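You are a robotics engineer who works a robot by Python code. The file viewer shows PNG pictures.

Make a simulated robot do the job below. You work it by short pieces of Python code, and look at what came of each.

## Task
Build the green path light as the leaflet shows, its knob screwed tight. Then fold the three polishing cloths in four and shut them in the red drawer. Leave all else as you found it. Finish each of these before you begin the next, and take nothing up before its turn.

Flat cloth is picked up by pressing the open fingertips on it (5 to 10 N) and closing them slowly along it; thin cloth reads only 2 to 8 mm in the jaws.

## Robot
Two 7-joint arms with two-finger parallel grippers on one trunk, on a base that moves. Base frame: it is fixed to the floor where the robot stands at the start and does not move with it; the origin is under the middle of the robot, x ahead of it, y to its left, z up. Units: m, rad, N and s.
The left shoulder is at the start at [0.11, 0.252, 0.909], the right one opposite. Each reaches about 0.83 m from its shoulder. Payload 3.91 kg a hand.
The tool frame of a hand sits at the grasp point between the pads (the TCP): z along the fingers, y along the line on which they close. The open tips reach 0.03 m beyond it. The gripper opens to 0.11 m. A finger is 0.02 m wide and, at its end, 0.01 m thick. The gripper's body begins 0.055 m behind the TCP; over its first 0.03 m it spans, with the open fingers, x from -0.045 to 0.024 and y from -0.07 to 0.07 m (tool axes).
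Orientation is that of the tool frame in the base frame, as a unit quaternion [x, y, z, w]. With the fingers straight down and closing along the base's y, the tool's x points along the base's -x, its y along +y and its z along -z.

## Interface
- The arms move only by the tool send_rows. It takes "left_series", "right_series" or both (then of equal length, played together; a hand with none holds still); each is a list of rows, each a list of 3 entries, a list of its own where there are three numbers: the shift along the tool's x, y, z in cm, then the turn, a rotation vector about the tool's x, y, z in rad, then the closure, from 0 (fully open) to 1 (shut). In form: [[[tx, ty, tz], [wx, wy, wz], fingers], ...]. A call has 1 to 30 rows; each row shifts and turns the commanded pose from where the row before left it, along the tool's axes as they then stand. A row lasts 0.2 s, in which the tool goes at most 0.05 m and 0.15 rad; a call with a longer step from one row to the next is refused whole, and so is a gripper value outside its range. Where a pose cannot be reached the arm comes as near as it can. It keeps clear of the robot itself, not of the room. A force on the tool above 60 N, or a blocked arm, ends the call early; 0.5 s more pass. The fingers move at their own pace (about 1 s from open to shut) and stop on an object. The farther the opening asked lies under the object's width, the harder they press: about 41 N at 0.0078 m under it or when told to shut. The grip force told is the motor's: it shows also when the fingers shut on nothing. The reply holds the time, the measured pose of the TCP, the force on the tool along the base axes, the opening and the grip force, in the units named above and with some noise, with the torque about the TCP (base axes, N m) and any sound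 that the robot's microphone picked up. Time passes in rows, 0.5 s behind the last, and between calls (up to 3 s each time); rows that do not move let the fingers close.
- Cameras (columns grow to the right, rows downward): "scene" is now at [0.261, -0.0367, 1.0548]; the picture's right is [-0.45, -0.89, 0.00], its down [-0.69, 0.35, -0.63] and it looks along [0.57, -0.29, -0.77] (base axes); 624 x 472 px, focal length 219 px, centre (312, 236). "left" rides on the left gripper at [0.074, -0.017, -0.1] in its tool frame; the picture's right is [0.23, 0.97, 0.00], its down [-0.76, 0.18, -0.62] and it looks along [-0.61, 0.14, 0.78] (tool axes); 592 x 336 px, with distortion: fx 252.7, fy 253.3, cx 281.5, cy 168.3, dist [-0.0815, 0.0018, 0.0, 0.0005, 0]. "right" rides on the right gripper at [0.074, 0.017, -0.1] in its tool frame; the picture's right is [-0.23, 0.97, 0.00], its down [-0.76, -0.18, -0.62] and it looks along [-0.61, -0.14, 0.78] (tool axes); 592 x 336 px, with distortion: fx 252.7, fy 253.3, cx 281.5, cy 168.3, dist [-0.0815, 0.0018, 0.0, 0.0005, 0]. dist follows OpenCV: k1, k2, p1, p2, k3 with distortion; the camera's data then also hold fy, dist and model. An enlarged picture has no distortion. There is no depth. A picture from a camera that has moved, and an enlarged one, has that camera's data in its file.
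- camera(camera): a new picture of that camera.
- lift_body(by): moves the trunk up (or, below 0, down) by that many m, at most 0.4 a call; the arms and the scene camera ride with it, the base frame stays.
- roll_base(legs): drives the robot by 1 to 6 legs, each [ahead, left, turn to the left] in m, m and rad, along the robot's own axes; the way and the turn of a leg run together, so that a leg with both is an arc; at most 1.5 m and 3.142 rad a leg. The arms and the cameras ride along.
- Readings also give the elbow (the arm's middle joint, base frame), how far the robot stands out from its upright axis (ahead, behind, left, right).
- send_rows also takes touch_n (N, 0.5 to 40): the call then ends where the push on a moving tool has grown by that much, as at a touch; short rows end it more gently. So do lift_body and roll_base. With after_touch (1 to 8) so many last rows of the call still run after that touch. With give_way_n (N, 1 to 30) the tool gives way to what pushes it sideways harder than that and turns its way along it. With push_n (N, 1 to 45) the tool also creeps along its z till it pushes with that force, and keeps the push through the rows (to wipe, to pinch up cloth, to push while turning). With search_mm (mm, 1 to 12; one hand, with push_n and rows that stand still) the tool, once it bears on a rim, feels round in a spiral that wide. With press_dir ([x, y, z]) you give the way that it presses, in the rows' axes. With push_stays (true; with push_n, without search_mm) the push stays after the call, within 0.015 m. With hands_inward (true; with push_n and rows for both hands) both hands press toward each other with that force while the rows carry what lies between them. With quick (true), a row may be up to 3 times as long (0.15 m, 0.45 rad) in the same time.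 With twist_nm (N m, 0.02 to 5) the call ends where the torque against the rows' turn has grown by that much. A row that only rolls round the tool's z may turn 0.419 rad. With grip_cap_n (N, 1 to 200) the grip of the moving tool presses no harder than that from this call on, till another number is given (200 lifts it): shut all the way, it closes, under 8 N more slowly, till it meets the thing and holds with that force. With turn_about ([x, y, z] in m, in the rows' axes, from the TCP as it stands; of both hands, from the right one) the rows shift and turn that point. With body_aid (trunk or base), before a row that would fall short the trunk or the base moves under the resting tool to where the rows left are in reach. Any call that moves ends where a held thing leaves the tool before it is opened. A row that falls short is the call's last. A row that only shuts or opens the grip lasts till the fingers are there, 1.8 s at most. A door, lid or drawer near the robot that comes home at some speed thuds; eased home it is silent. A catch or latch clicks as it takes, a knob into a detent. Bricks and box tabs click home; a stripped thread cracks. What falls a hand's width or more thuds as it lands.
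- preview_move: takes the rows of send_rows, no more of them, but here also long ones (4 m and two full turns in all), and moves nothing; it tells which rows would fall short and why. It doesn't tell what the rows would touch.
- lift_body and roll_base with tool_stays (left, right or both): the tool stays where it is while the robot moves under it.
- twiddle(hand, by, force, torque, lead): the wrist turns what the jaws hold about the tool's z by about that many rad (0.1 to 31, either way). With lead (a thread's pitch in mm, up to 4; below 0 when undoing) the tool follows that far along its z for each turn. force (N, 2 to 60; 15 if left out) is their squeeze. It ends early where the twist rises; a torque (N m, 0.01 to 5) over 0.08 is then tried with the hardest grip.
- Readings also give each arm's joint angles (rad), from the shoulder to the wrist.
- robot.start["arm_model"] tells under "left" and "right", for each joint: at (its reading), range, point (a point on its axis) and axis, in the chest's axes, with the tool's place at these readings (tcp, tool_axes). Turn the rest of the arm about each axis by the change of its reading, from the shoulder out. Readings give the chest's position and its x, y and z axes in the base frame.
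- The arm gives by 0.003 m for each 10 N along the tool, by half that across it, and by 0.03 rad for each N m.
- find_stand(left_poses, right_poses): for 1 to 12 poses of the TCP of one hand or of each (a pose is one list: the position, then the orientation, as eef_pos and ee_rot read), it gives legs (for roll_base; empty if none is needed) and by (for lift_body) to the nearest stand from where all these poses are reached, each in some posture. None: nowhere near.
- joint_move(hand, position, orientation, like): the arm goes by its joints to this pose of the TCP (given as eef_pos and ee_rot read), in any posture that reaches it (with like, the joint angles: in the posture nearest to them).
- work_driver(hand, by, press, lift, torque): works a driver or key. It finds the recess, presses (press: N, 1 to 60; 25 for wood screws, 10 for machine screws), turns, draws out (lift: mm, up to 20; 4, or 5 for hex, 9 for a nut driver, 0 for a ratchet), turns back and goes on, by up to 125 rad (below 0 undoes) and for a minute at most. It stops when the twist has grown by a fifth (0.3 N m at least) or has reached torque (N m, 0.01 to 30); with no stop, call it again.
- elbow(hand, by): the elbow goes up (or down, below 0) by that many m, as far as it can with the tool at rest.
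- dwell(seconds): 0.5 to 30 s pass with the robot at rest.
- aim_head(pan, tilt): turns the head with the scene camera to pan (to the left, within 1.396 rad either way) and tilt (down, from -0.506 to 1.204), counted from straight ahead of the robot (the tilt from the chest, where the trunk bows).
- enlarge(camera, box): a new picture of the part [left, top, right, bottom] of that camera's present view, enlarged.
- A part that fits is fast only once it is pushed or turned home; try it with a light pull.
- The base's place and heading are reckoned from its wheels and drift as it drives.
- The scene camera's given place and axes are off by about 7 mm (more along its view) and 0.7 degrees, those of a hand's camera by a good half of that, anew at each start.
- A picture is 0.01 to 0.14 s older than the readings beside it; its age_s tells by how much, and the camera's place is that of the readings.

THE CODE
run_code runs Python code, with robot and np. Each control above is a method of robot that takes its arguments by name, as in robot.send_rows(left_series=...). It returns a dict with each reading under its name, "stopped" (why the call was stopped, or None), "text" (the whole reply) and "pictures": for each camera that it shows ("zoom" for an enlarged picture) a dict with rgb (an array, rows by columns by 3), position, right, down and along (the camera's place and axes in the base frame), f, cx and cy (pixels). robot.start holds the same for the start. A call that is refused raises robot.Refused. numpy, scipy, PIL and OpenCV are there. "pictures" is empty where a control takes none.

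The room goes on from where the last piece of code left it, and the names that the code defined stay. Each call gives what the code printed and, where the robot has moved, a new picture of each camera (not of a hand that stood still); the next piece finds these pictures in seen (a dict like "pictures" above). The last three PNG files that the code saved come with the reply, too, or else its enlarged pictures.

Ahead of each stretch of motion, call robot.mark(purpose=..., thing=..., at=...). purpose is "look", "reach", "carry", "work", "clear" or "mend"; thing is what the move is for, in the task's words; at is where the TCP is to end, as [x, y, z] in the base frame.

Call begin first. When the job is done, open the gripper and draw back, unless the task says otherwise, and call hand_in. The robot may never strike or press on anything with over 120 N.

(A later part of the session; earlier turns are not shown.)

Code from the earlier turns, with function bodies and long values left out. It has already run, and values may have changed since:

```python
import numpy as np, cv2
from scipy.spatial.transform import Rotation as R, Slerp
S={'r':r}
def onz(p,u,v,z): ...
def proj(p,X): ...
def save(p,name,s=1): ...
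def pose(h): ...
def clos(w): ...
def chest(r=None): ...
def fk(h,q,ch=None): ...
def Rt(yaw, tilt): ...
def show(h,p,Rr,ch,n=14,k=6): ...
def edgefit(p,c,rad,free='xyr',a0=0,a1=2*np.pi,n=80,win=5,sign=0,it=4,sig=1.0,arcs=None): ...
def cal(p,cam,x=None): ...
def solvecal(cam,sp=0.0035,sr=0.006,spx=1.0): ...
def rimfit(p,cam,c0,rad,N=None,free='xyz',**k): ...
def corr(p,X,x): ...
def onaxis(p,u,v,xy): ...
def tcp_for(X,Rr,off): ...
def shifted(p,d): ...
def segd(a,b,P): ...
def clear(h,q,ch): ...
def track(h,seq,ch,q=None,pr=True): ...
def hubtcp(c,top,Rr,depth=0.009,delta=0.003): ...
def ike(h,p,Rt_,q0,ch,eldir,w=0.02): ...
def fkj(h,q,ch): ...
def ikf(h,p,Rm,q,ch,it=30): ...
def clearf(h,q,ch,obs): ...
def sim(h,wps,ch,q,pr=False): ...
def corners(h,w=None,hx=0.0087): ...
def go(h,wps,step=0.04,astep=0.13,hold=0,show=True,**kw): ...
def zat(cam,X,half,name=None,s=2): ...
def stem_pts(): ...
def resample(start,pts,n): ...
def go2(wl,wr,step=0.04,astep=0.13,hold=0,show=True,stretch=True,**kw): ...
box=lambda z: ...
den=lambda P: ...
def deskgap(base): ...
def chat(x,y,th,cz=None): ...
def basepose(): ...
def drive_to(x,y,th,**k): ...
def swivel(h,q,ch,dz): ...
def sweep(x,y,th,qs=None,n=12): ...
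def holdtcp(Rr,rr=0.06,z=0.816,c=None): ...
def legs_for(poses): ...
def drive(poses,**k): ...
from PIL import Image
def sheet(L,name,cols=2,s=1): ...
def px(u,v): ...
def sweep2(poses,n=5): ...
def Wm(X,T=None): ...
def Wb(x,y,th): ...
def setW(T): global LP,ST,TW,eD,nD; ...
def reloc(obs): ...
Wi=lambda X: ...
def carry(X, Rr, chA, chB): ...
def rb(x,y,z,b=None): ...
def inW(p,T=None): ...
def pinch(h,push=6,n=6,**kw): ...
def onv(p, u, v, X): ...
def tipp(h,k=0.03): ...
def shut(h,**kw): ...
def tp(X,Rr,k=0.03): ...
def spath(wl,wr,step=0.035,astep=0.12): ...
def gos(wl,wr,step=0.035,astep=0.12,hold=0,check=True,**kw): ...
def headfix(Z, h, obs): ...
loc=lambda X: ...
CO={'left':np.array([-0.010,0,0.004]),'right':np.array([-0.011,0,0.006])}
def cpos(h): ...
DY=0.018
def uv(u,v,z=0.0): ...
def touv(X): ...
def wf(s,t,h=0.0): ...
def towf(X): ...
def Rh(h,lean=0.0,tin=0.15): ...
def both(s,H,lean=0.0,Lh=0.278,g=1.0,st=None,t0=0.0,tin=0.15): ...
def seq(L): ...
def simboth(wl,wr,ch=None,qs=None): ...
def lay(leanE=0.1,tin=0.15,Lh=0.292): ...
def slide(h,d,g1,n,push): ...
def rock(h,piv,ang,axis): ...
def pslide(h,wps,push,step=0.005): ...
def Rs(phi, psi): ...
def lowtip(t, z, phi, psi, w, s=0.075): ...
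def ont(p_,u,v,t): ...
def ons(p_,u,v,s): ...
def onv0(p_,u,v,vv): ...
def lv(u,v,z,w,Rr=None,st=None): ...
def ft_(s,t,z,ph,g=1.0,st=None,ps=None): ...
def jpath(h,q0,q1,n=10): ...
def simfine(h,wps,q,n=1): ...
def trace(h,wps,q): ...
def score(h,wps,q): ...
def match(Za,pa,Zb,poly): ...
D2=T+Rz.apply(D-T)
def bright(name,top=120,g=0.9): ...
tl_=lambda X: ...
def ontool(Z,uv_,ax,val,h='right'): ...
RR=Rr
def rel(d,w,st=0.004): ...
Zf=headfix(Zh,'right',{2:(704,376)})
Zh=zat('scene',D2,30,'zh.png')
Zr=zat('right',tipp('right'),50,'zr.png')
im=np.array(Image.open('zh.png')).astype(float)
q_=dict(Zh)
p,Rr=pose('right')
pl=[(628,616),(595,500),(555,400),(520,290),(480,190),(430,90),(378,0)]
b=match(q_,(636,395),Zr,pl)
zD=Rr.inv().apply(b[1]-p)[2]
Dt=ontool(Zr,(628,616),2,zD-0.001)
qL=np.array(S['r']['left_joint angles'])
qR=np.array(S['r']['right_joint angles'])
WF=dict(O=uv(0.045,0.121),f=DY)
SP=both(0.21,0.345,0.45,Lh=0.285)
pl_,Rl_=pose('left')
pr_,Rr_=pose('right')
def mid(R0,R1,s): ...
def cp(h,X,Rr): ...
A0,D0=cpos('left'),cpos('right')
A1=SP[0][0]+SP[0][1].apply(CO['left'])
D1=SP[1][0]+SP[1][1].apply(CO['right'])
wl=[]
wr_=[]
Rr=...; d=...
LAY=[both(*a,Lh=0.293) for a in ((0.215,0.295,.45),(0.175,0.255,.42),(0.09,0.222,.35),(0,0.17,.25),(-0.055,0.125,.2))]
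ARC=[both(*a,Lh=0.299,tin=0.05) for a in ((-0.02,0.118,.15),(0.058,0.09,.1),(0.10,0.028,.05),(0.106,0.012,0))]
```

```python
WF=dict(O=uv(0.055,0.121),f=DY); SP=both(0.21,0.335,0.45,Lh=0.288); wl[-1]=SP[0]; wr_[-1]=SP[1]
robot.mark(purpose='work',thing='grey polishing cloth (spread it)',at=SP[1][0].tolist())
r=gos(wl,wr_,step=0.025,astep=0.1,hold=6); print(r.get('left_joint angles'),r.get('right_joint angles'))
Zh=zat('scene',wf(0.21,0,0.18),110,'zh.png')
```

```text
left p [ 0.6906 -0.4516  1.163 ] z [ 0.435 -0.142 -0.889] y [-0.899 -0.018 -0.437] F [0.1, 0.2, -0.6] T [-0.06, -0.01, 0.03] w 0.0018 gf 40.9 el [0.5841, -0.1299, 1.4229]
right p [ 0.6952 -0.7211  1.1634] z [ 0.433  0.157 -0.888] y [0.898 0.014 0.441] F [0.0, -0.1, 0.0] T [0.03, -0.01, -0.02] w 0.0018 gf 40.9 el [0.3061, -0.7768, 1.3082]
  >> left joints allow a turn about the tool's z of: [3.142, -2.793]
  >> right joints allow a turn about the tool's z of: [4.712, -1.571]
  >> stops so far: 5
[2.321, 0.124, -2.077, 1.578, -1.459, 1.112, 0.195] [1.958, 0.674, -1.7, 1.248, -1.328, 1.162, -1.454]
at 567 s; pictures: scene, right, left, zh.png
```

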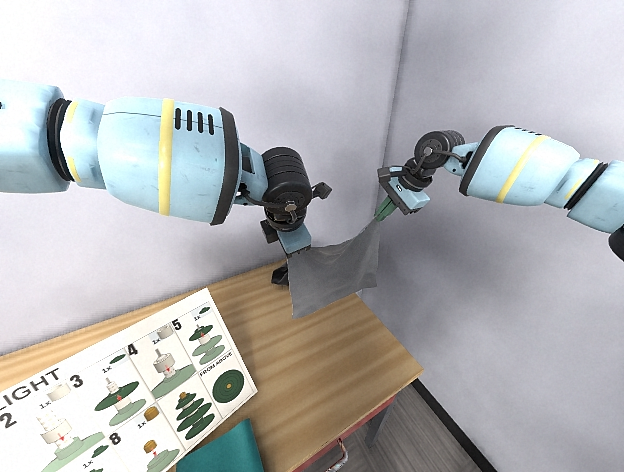

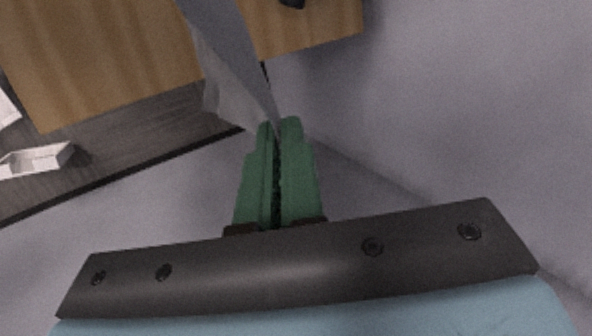

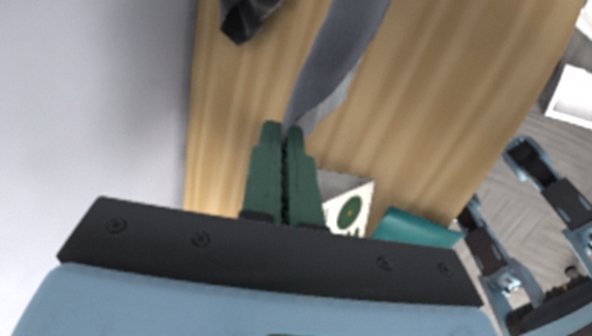

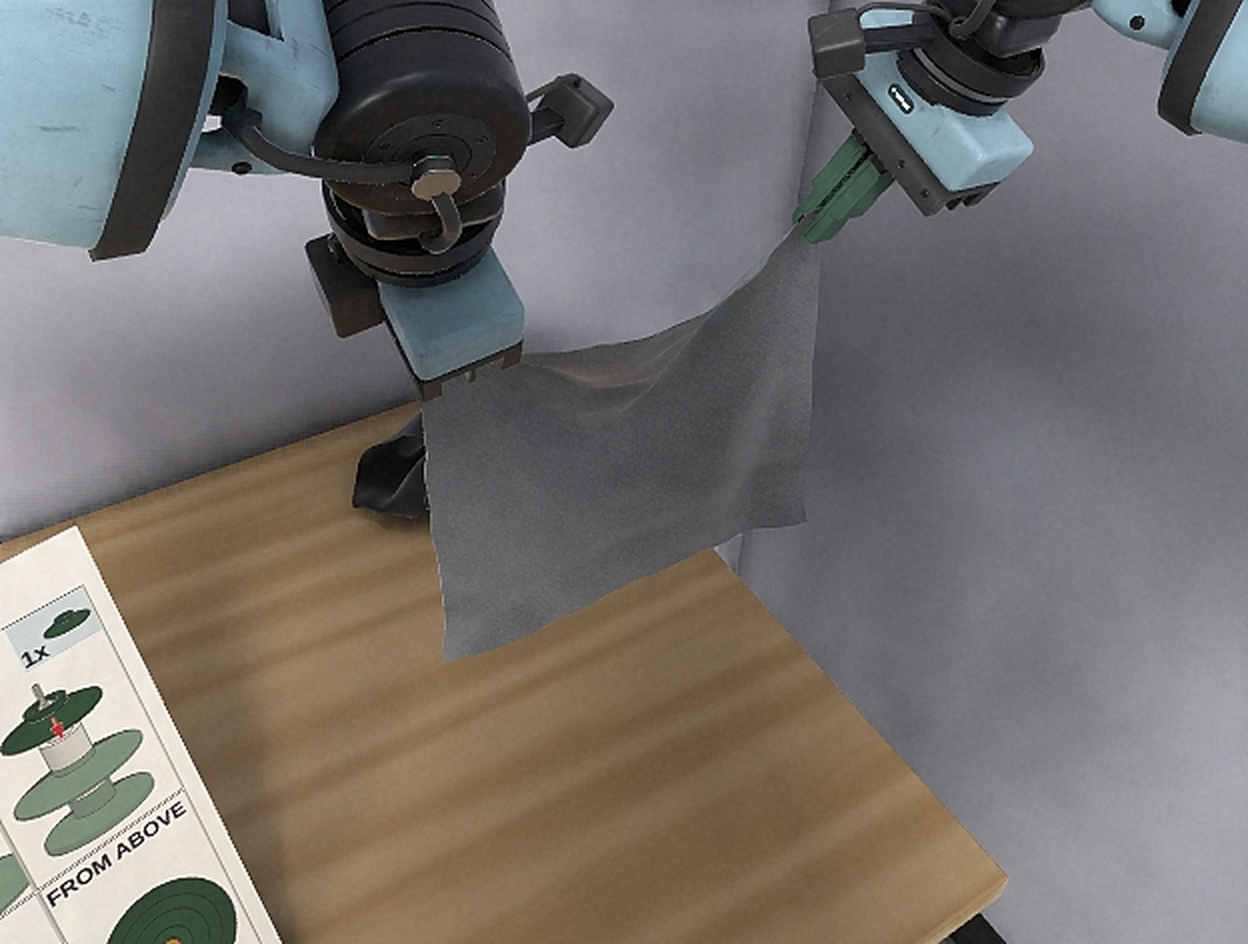

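```python
LAY=[both(*a,Lh=L_) for a,L_ in (((0.215,0.295,.45),0.294),((0.175,0.255,.42),0.296),((0.09,0.222,.35),0.297),((0,0.17,.25),0.297),((-0.055,0.125,.2),0.297))]
robot.mark(purpose='work',thing='grey polishing cloth (first fold)',at=LAY[-1][1][0].tolist())
r=gos(*seq(LAY),step=0.025,astep=0.1,hold=2)
Zh=zat('scene',wf(0.08,0,0.0),90,'zh.png')
Zl=cal(robot.camera(camera='left')['pictures']['left'],'left'); Zr=cal(robot.camera(camera='right')['pictures']['right'],'right'); save(Zl,'zl.png',2); save(Zr,'zr.png',2)
```

```text
left p [ 0.4328 -0.45    0.9541] z [ 0.205 -0.146 -0.968] y [-0.979 -0.017 -0.205] F [0.1, 0.1, -0.6] T [-0.03, -0.06, 0.02] w 0.0018 gf 41.0 el [0.568, -0.243, 1.319]
right p [ 0.4371 -0.7295  0.9557] z [ 0.194  0.155 -0.969] y [0.98  0.02  0.199] F [-0.3, -0.3, -0.1] T [0.03, -0.11, -0.01] w 0.0018 gf 40.9 el [0.1199, -0.8368, 1.2419]
  >> left joints allow a turn about the tool's z of: [1.047, -2.618]
  >> right joints allow a turn about the tool's z of: [4.189, -1.745]
  >> stops so far: 5
at 572 s; pictures: scene, right, left, zh.png, zl.png, zr.png
```

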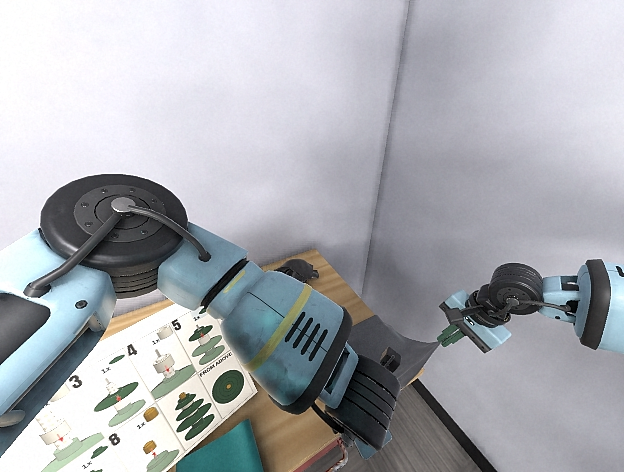

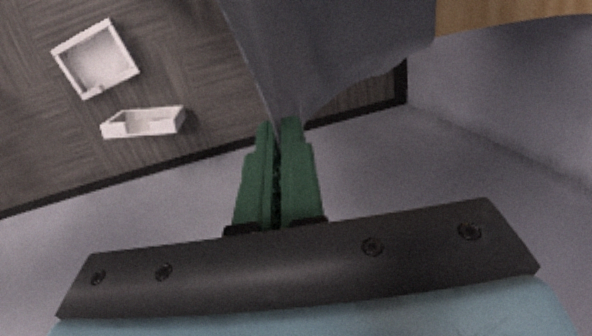

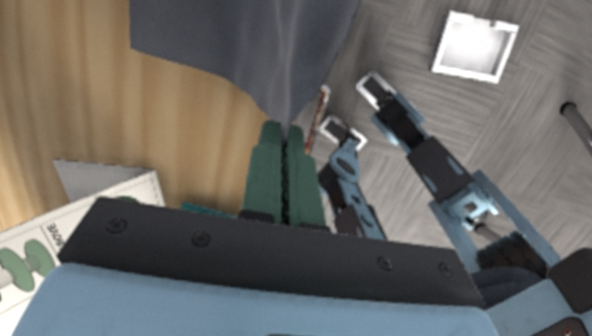

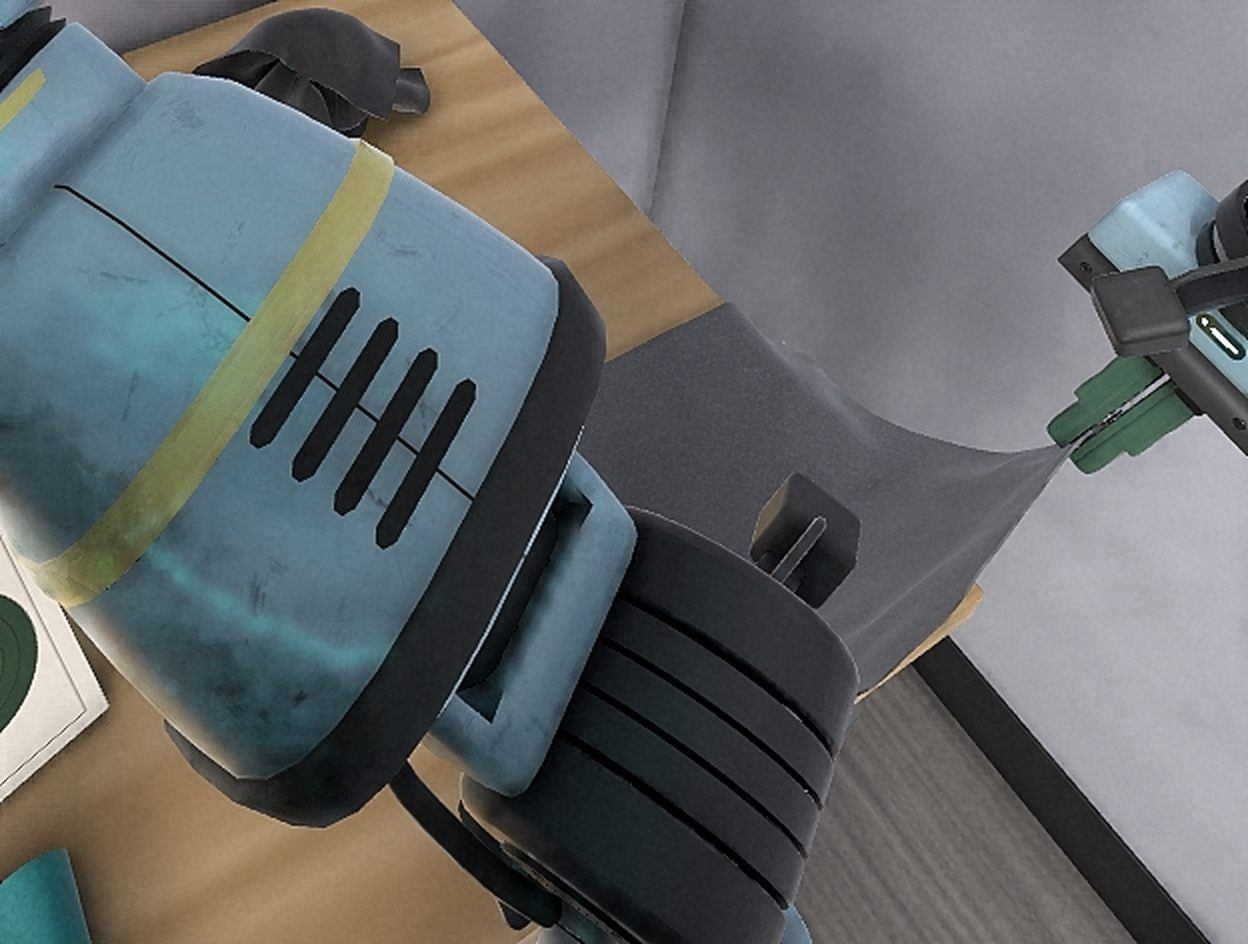

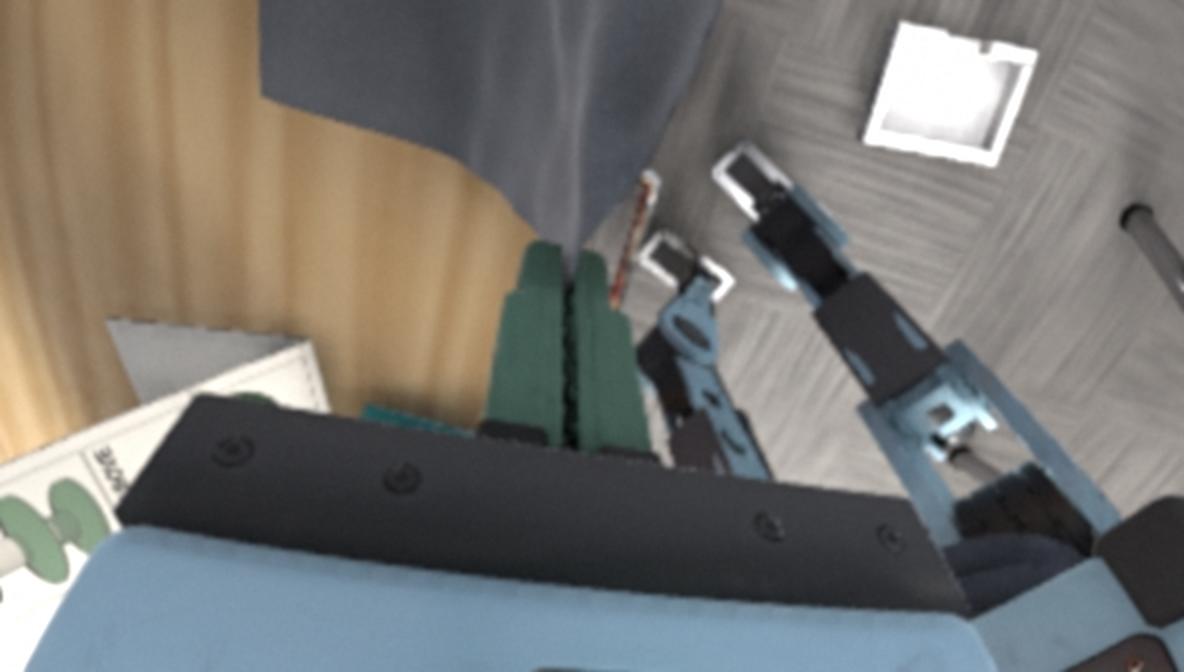

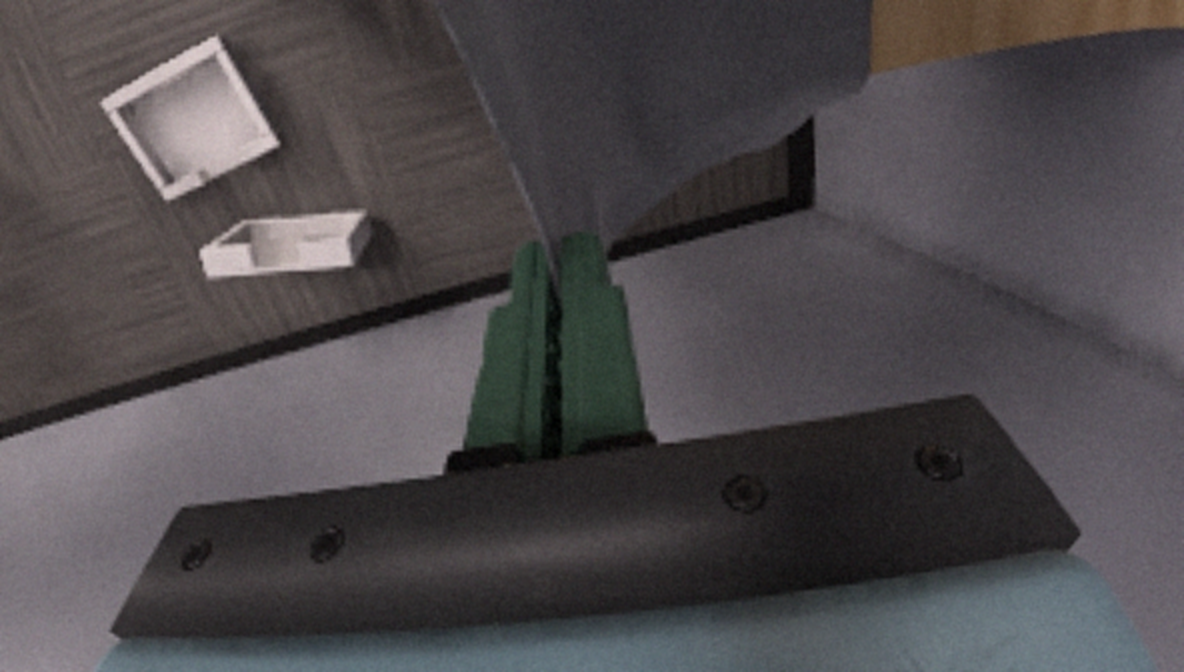

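```python
for nm,Z,pts in (('left',Zl,((262,97),(260,2),(430,147))),('right',Zr,((871,72),(871,2),(863,90),(1000,50),(1150,30))),('head',Zh,((722,304),(608,362),(733,302),(600,150),(983,590)))):
    print(nm,[towf(onz(Z,*px(*a),0.801))[:2].round(3).tolist() for a in pts])
Zh2=zat('scene',wf(0.11,-0.13,0.0),25,'zh2.png'); Zr2=zat('right',wf(0.11,-0.13,0.0),45,'zr2.png'); bright('zr2.png',160)
```

```text
left [[0.141, 0.131], [0.142, 0.084], [0.04, 0.136]]
right [[0.137, -0.122], [0.137, -0.088], [0.132, -0.13], [0.224, -0.123], [0.363, -0.124]]
head [[0.141, -0.121], [0.142, -0.033], [0.138, -0.128], [0.283, -0.131], [-0.054, -0.123]]
at 572 s; pictures: zh2.png, zr2.png
```

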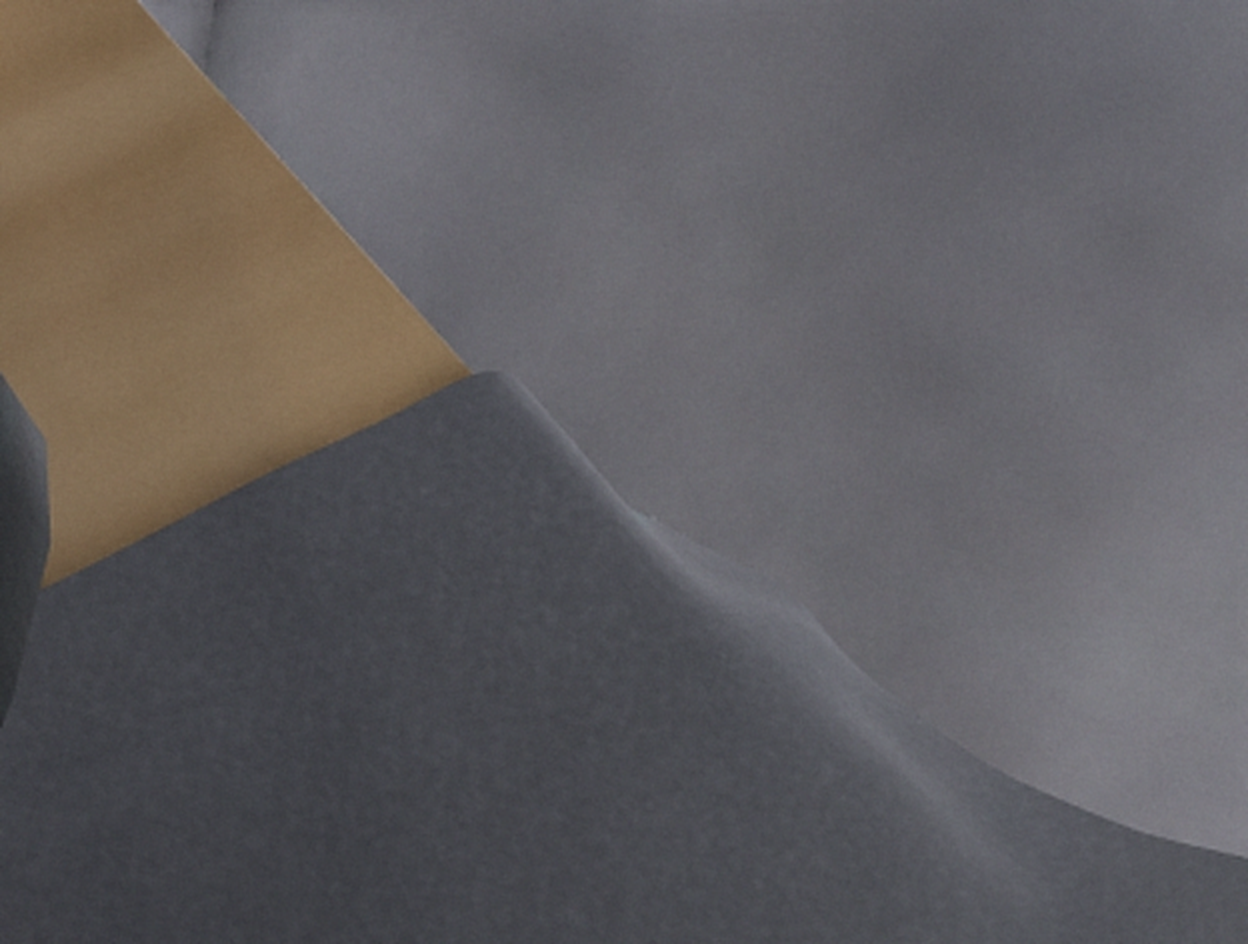

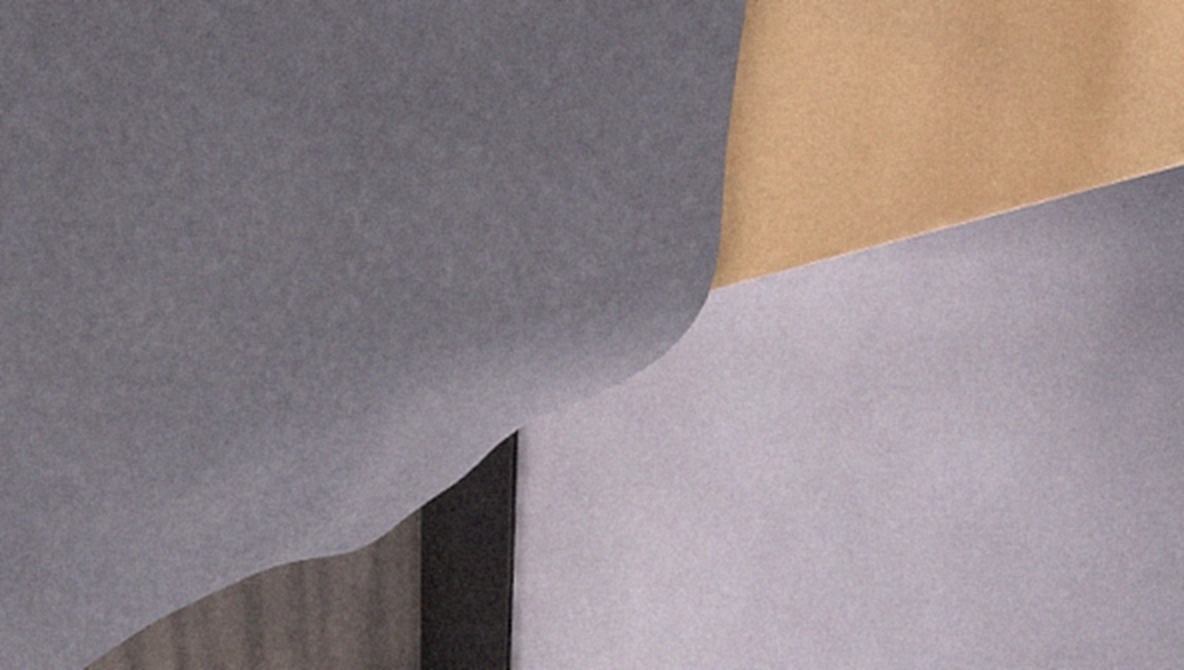

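```python
ARC=[both(s_,H_,ln,Lh=0.299,tin=ti,t0=t0) for s_,H_,ln,ti,t0 in ((-0.02,0.118,.15,.12,-0.008),(0.02,0.11,.1,.09,-0.016),(0.058,0.09,.05,.06,-0.019),(0.085,0.06,0,.05,-0.019),(0.101,0.028,0,.05,-0.019))]
r=gos(*seq(ARC),step=0.02,astep=0.1,hold=2)
Zh=zat('scene',wf(0.08,0,0.0),80,'zh.png')
Zl=zat('left',wf(0.11,0.1,0),120,'zl.png'); Zr=zat('right',wf(0.11,-0.13,0),120,'zr.png'); bright('zr.png',180)
```

```text
left p [ 0.5949 -0.4672  0.8582] z [ 0.005 -0.049 -0.999] y [-1.    -0.014 -0.004] F [0.0, 0.3, -0.3] T [-0.04, -0.06, 0.01] w 0.0018 gf 40.9 el [0.605, -0.196, 1.211]
right p [ 0.5995 -0.7455  0.8581] z [ 0.001  0.047 -0.999] y [1.    0.023 0.002] F [-0.6, -0.2, 0.2] T [0.02, -0.14, 0.0] w 0.0018 gf 40.9 el [0.3242, -0.7632, 1.1858]
  >> left joints allow a turn about the tool's z of: [3.142, -2.967]
  >> right joints allow a turn about the tool's z of: [4.538, -1.396]
  >> stops so far: 5
at 576 s; pictures: scene, right, left, zh.png, zl.png, zr.png
```

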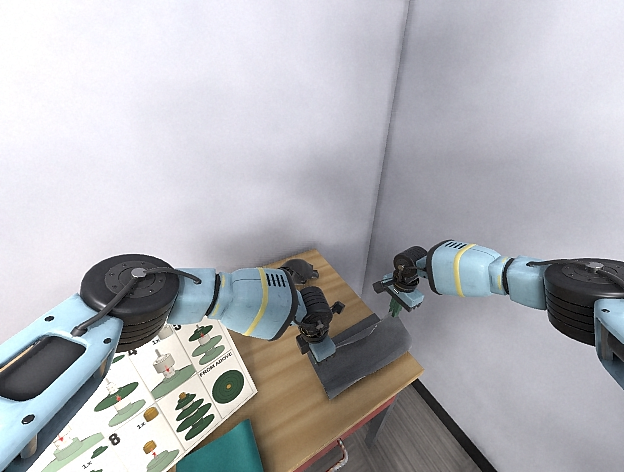

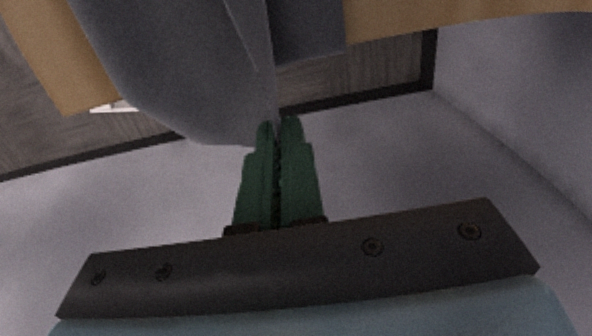

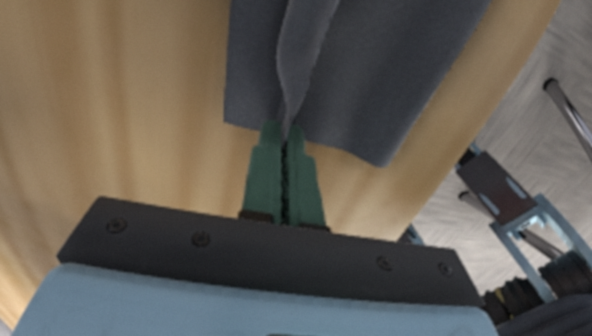

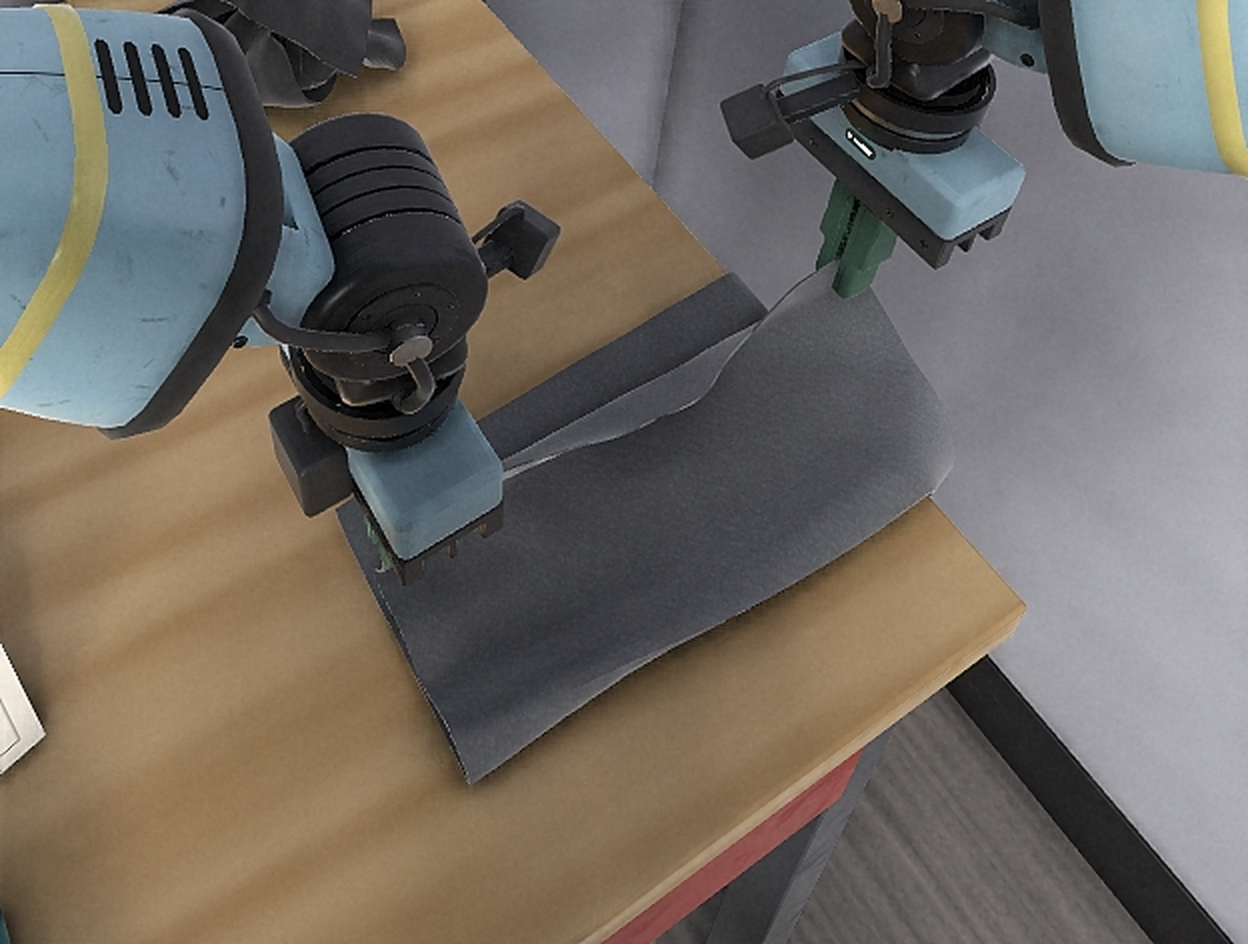

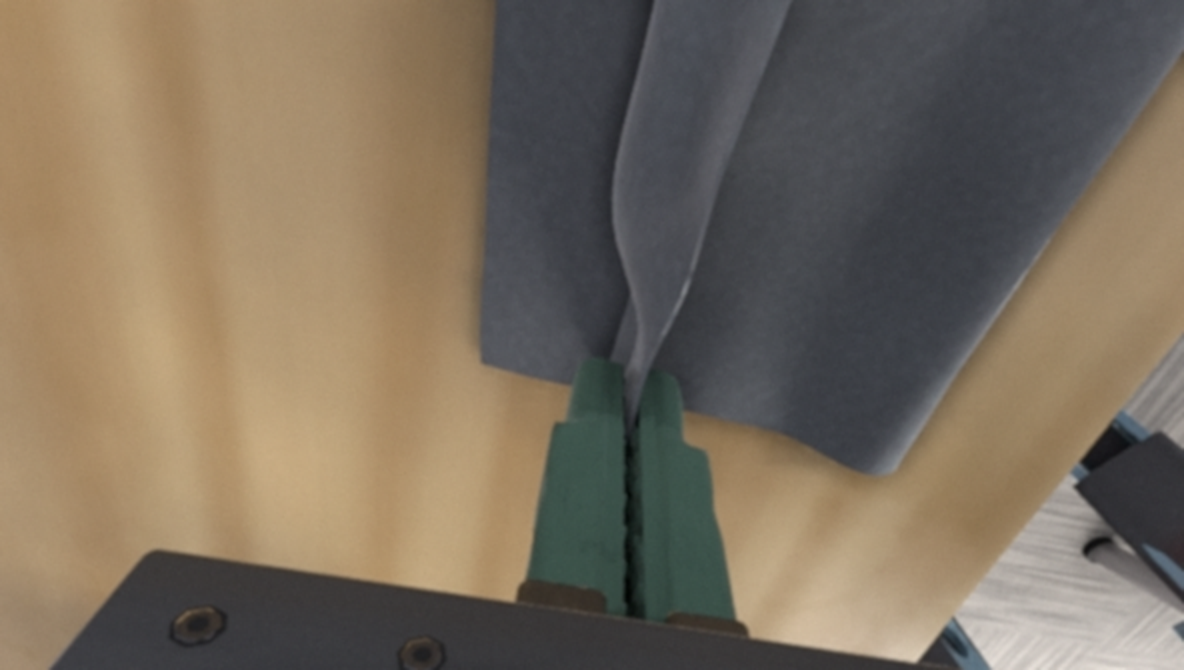

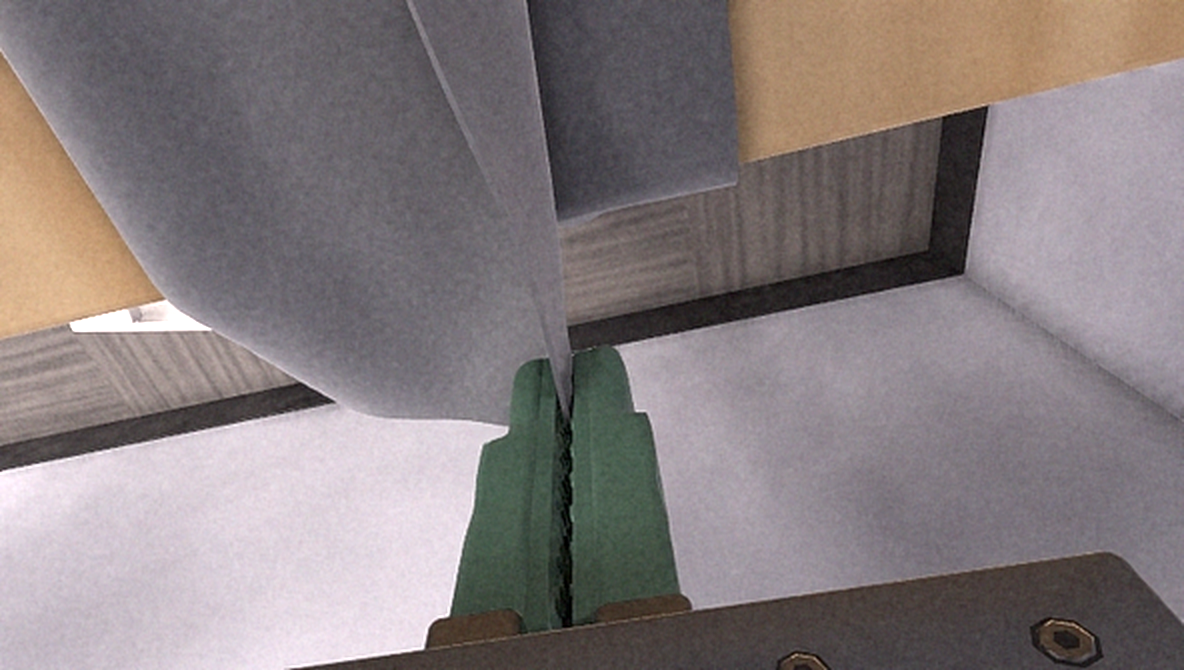

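```python
for nm,Z,pts in (('left',Zl,((483,362),(495,5),(885,475),(1180,55))),('right',Zr,((738,165),(730,5),(165,298),(2,50))),('head',Zh,((470,783),(930,497),(722,275),(485,418)))):
    print(nm,[towf(onz(Z,*px(*a),0.802))[:2].round(3).tolist() for a in pts])
SD=[both(0.108,0.02,-0.2,Lh=0.303,tin=0.05,t0=-0.019),both(0.113,0.013,-0.35,Lh=0.303,tin=0.05,t0=-0.019)]
r=gos(*seq(SD),step=0.01,astep=0.08,hold=2)
Zh=zat('scene',wf(0.08,0,0.0),80,'zh.png')
Zl=zat('left',wf(0.11,0.1,0),120,'zl.png'); Zr=zat('right',wf(0.11,-0.13,0),120,'zr.png'); bright('zr.png',180)
```

```text
left [[0.138, 0.13], [0.143, 0.05], [0.011, 0.14], [0.001, 0.026]]
right [[0.145, -0.124], [0.145, -0.095], [0.002, -0.123], [0.0, -0.07]]
head [[0.007, 0.137], [0.001, -0.122], [0.147, -0.118], [0.139, 0.046]]
PREVIEW: right hand would fall short: row 5 (row 5: the arm is stretched; short by 0.006 m and 0.07 rad; the last pose is in reach with the trunk moved by -0.1 m; with body_aid the robot looks for a place from which the rows are in reach)
at 576 s; pictures: scene, zh.png, zl.png, zr.png
```

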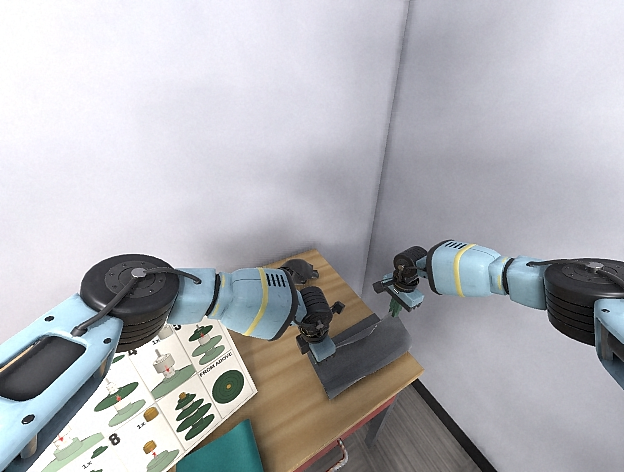

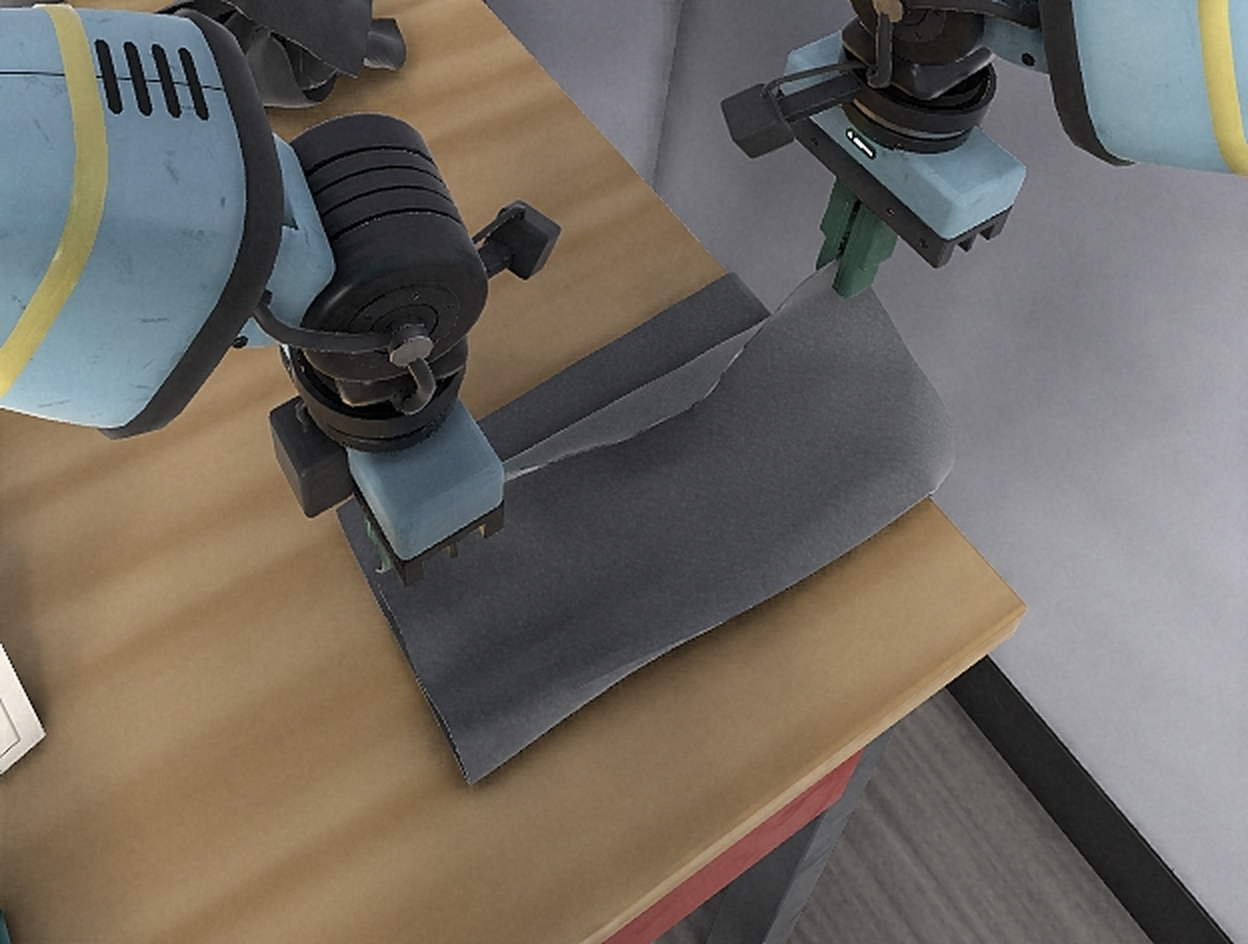

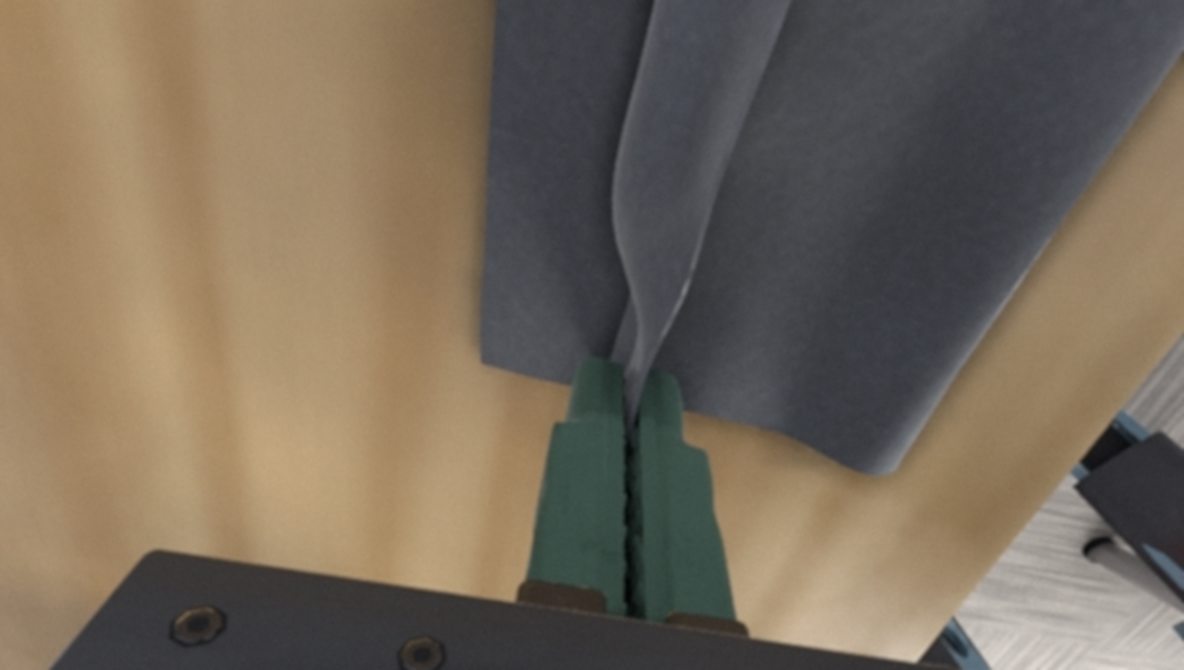

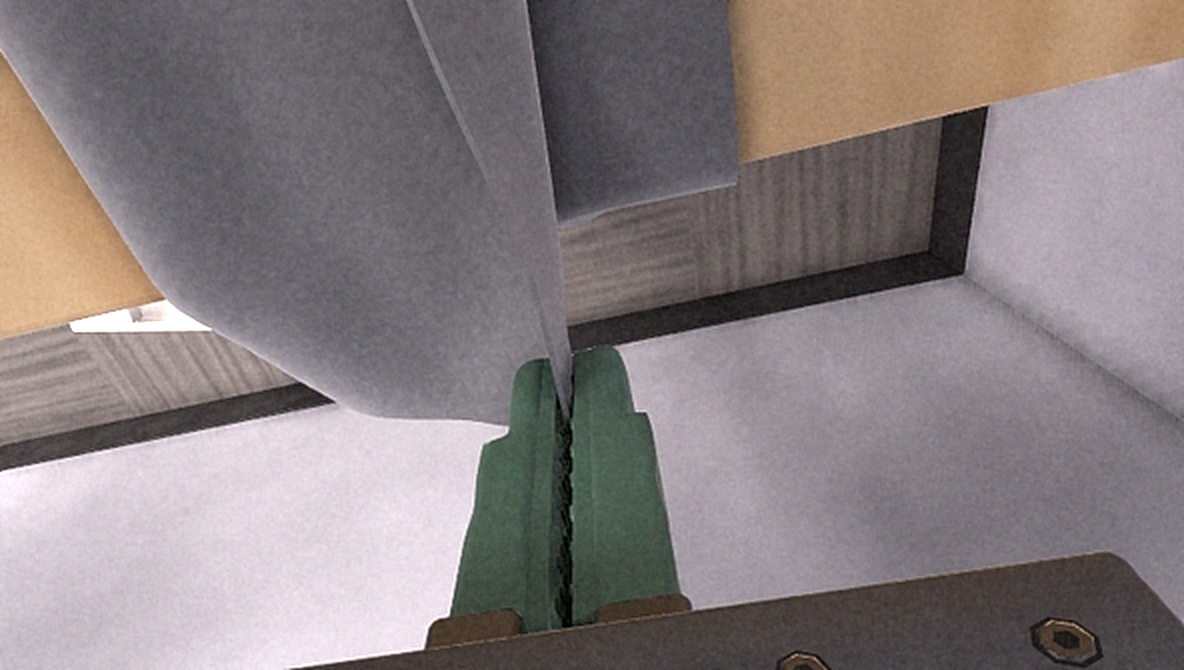

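```python
def both2(sl,sr,H,ll,lr,**k): return [both(sl,H,ll,**k)[0],both(sr,H,lr,**k)[1]]
ch=chest(); qR=np.array(S['r']['right_joint angles']); print(qR)
SD=[both2(0.109,0.115,0.013,-0.35,-0.1,Lh=0.303,tin=0.05,t0=-0.019)]
OP=[both2(0.126,0.132,0.013,-0.35,-0.05,Lh=0.303,tin=0.05,t0=-0.019,g=clos(0.036))]
trace('right',seq(SD+OP)[1],qR)
r=gos(*seq(SD),step=0.006,astep=0.07,hold=2)
Zh=zat('scene',wf(0.08,0,0.0),80,'zh.png')
Zl=zat('left',wf(0.11,0.1,0),120,'zl.png'); Zr=zat('right',wf(0.11,-0.13,0),120,'zr.png'); bright('zr.png',180)
```

```text
[ 1.555  0.602 -1.916  1.115 -1.459  1.091 -1.477]
   [ 0.617 -0.748  0.843] e 0.000 mg 0.66 leaf 0.421 [ 1.5   0.44 -1.9   0.81 -1.38  1.21 -1.62] el [ 0.36 -0.72  1.17]
   [ 0.632 -0.747  0.843] e 0.000 mg 0.68 leaf 0.420 [ 1.49  0.41 -1.88  0.76 -1.38  1.17 -1.64] el [ 0.36 -0.72  1.16]
left p [ 0.613  -0.4656  0.8414] z [-0.345 -0.054 -0.937] y [-0.938 -0.015  0.346] F [-0.1, 0.2, -0.3] T [-0.02, -0.05, 0.01] w 0.0018 gf 40.8 el [0.594, -0.1901, 1.1529]
right p [ 0.6163 -0.7475  0.8442] z [-0.099  0.047 -0.994] y [ 0.995  0.017 -0.099] F [-0.5, -0.1, 0.2] T [0.04, -0.13, 0.01] w 0.0018 gf 41.0 el [0.359, -0.7258, 1.1669]
  >> left joints allow a turn about the tool's z of: [2.618, -3.491]
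  >> right joints allow a turn about the tool's z of: [4.712, -1.396]
  >> stops so far: 5
at 578 s; pictures: scene, right, left, zh.png, zl.png, zr.png
```

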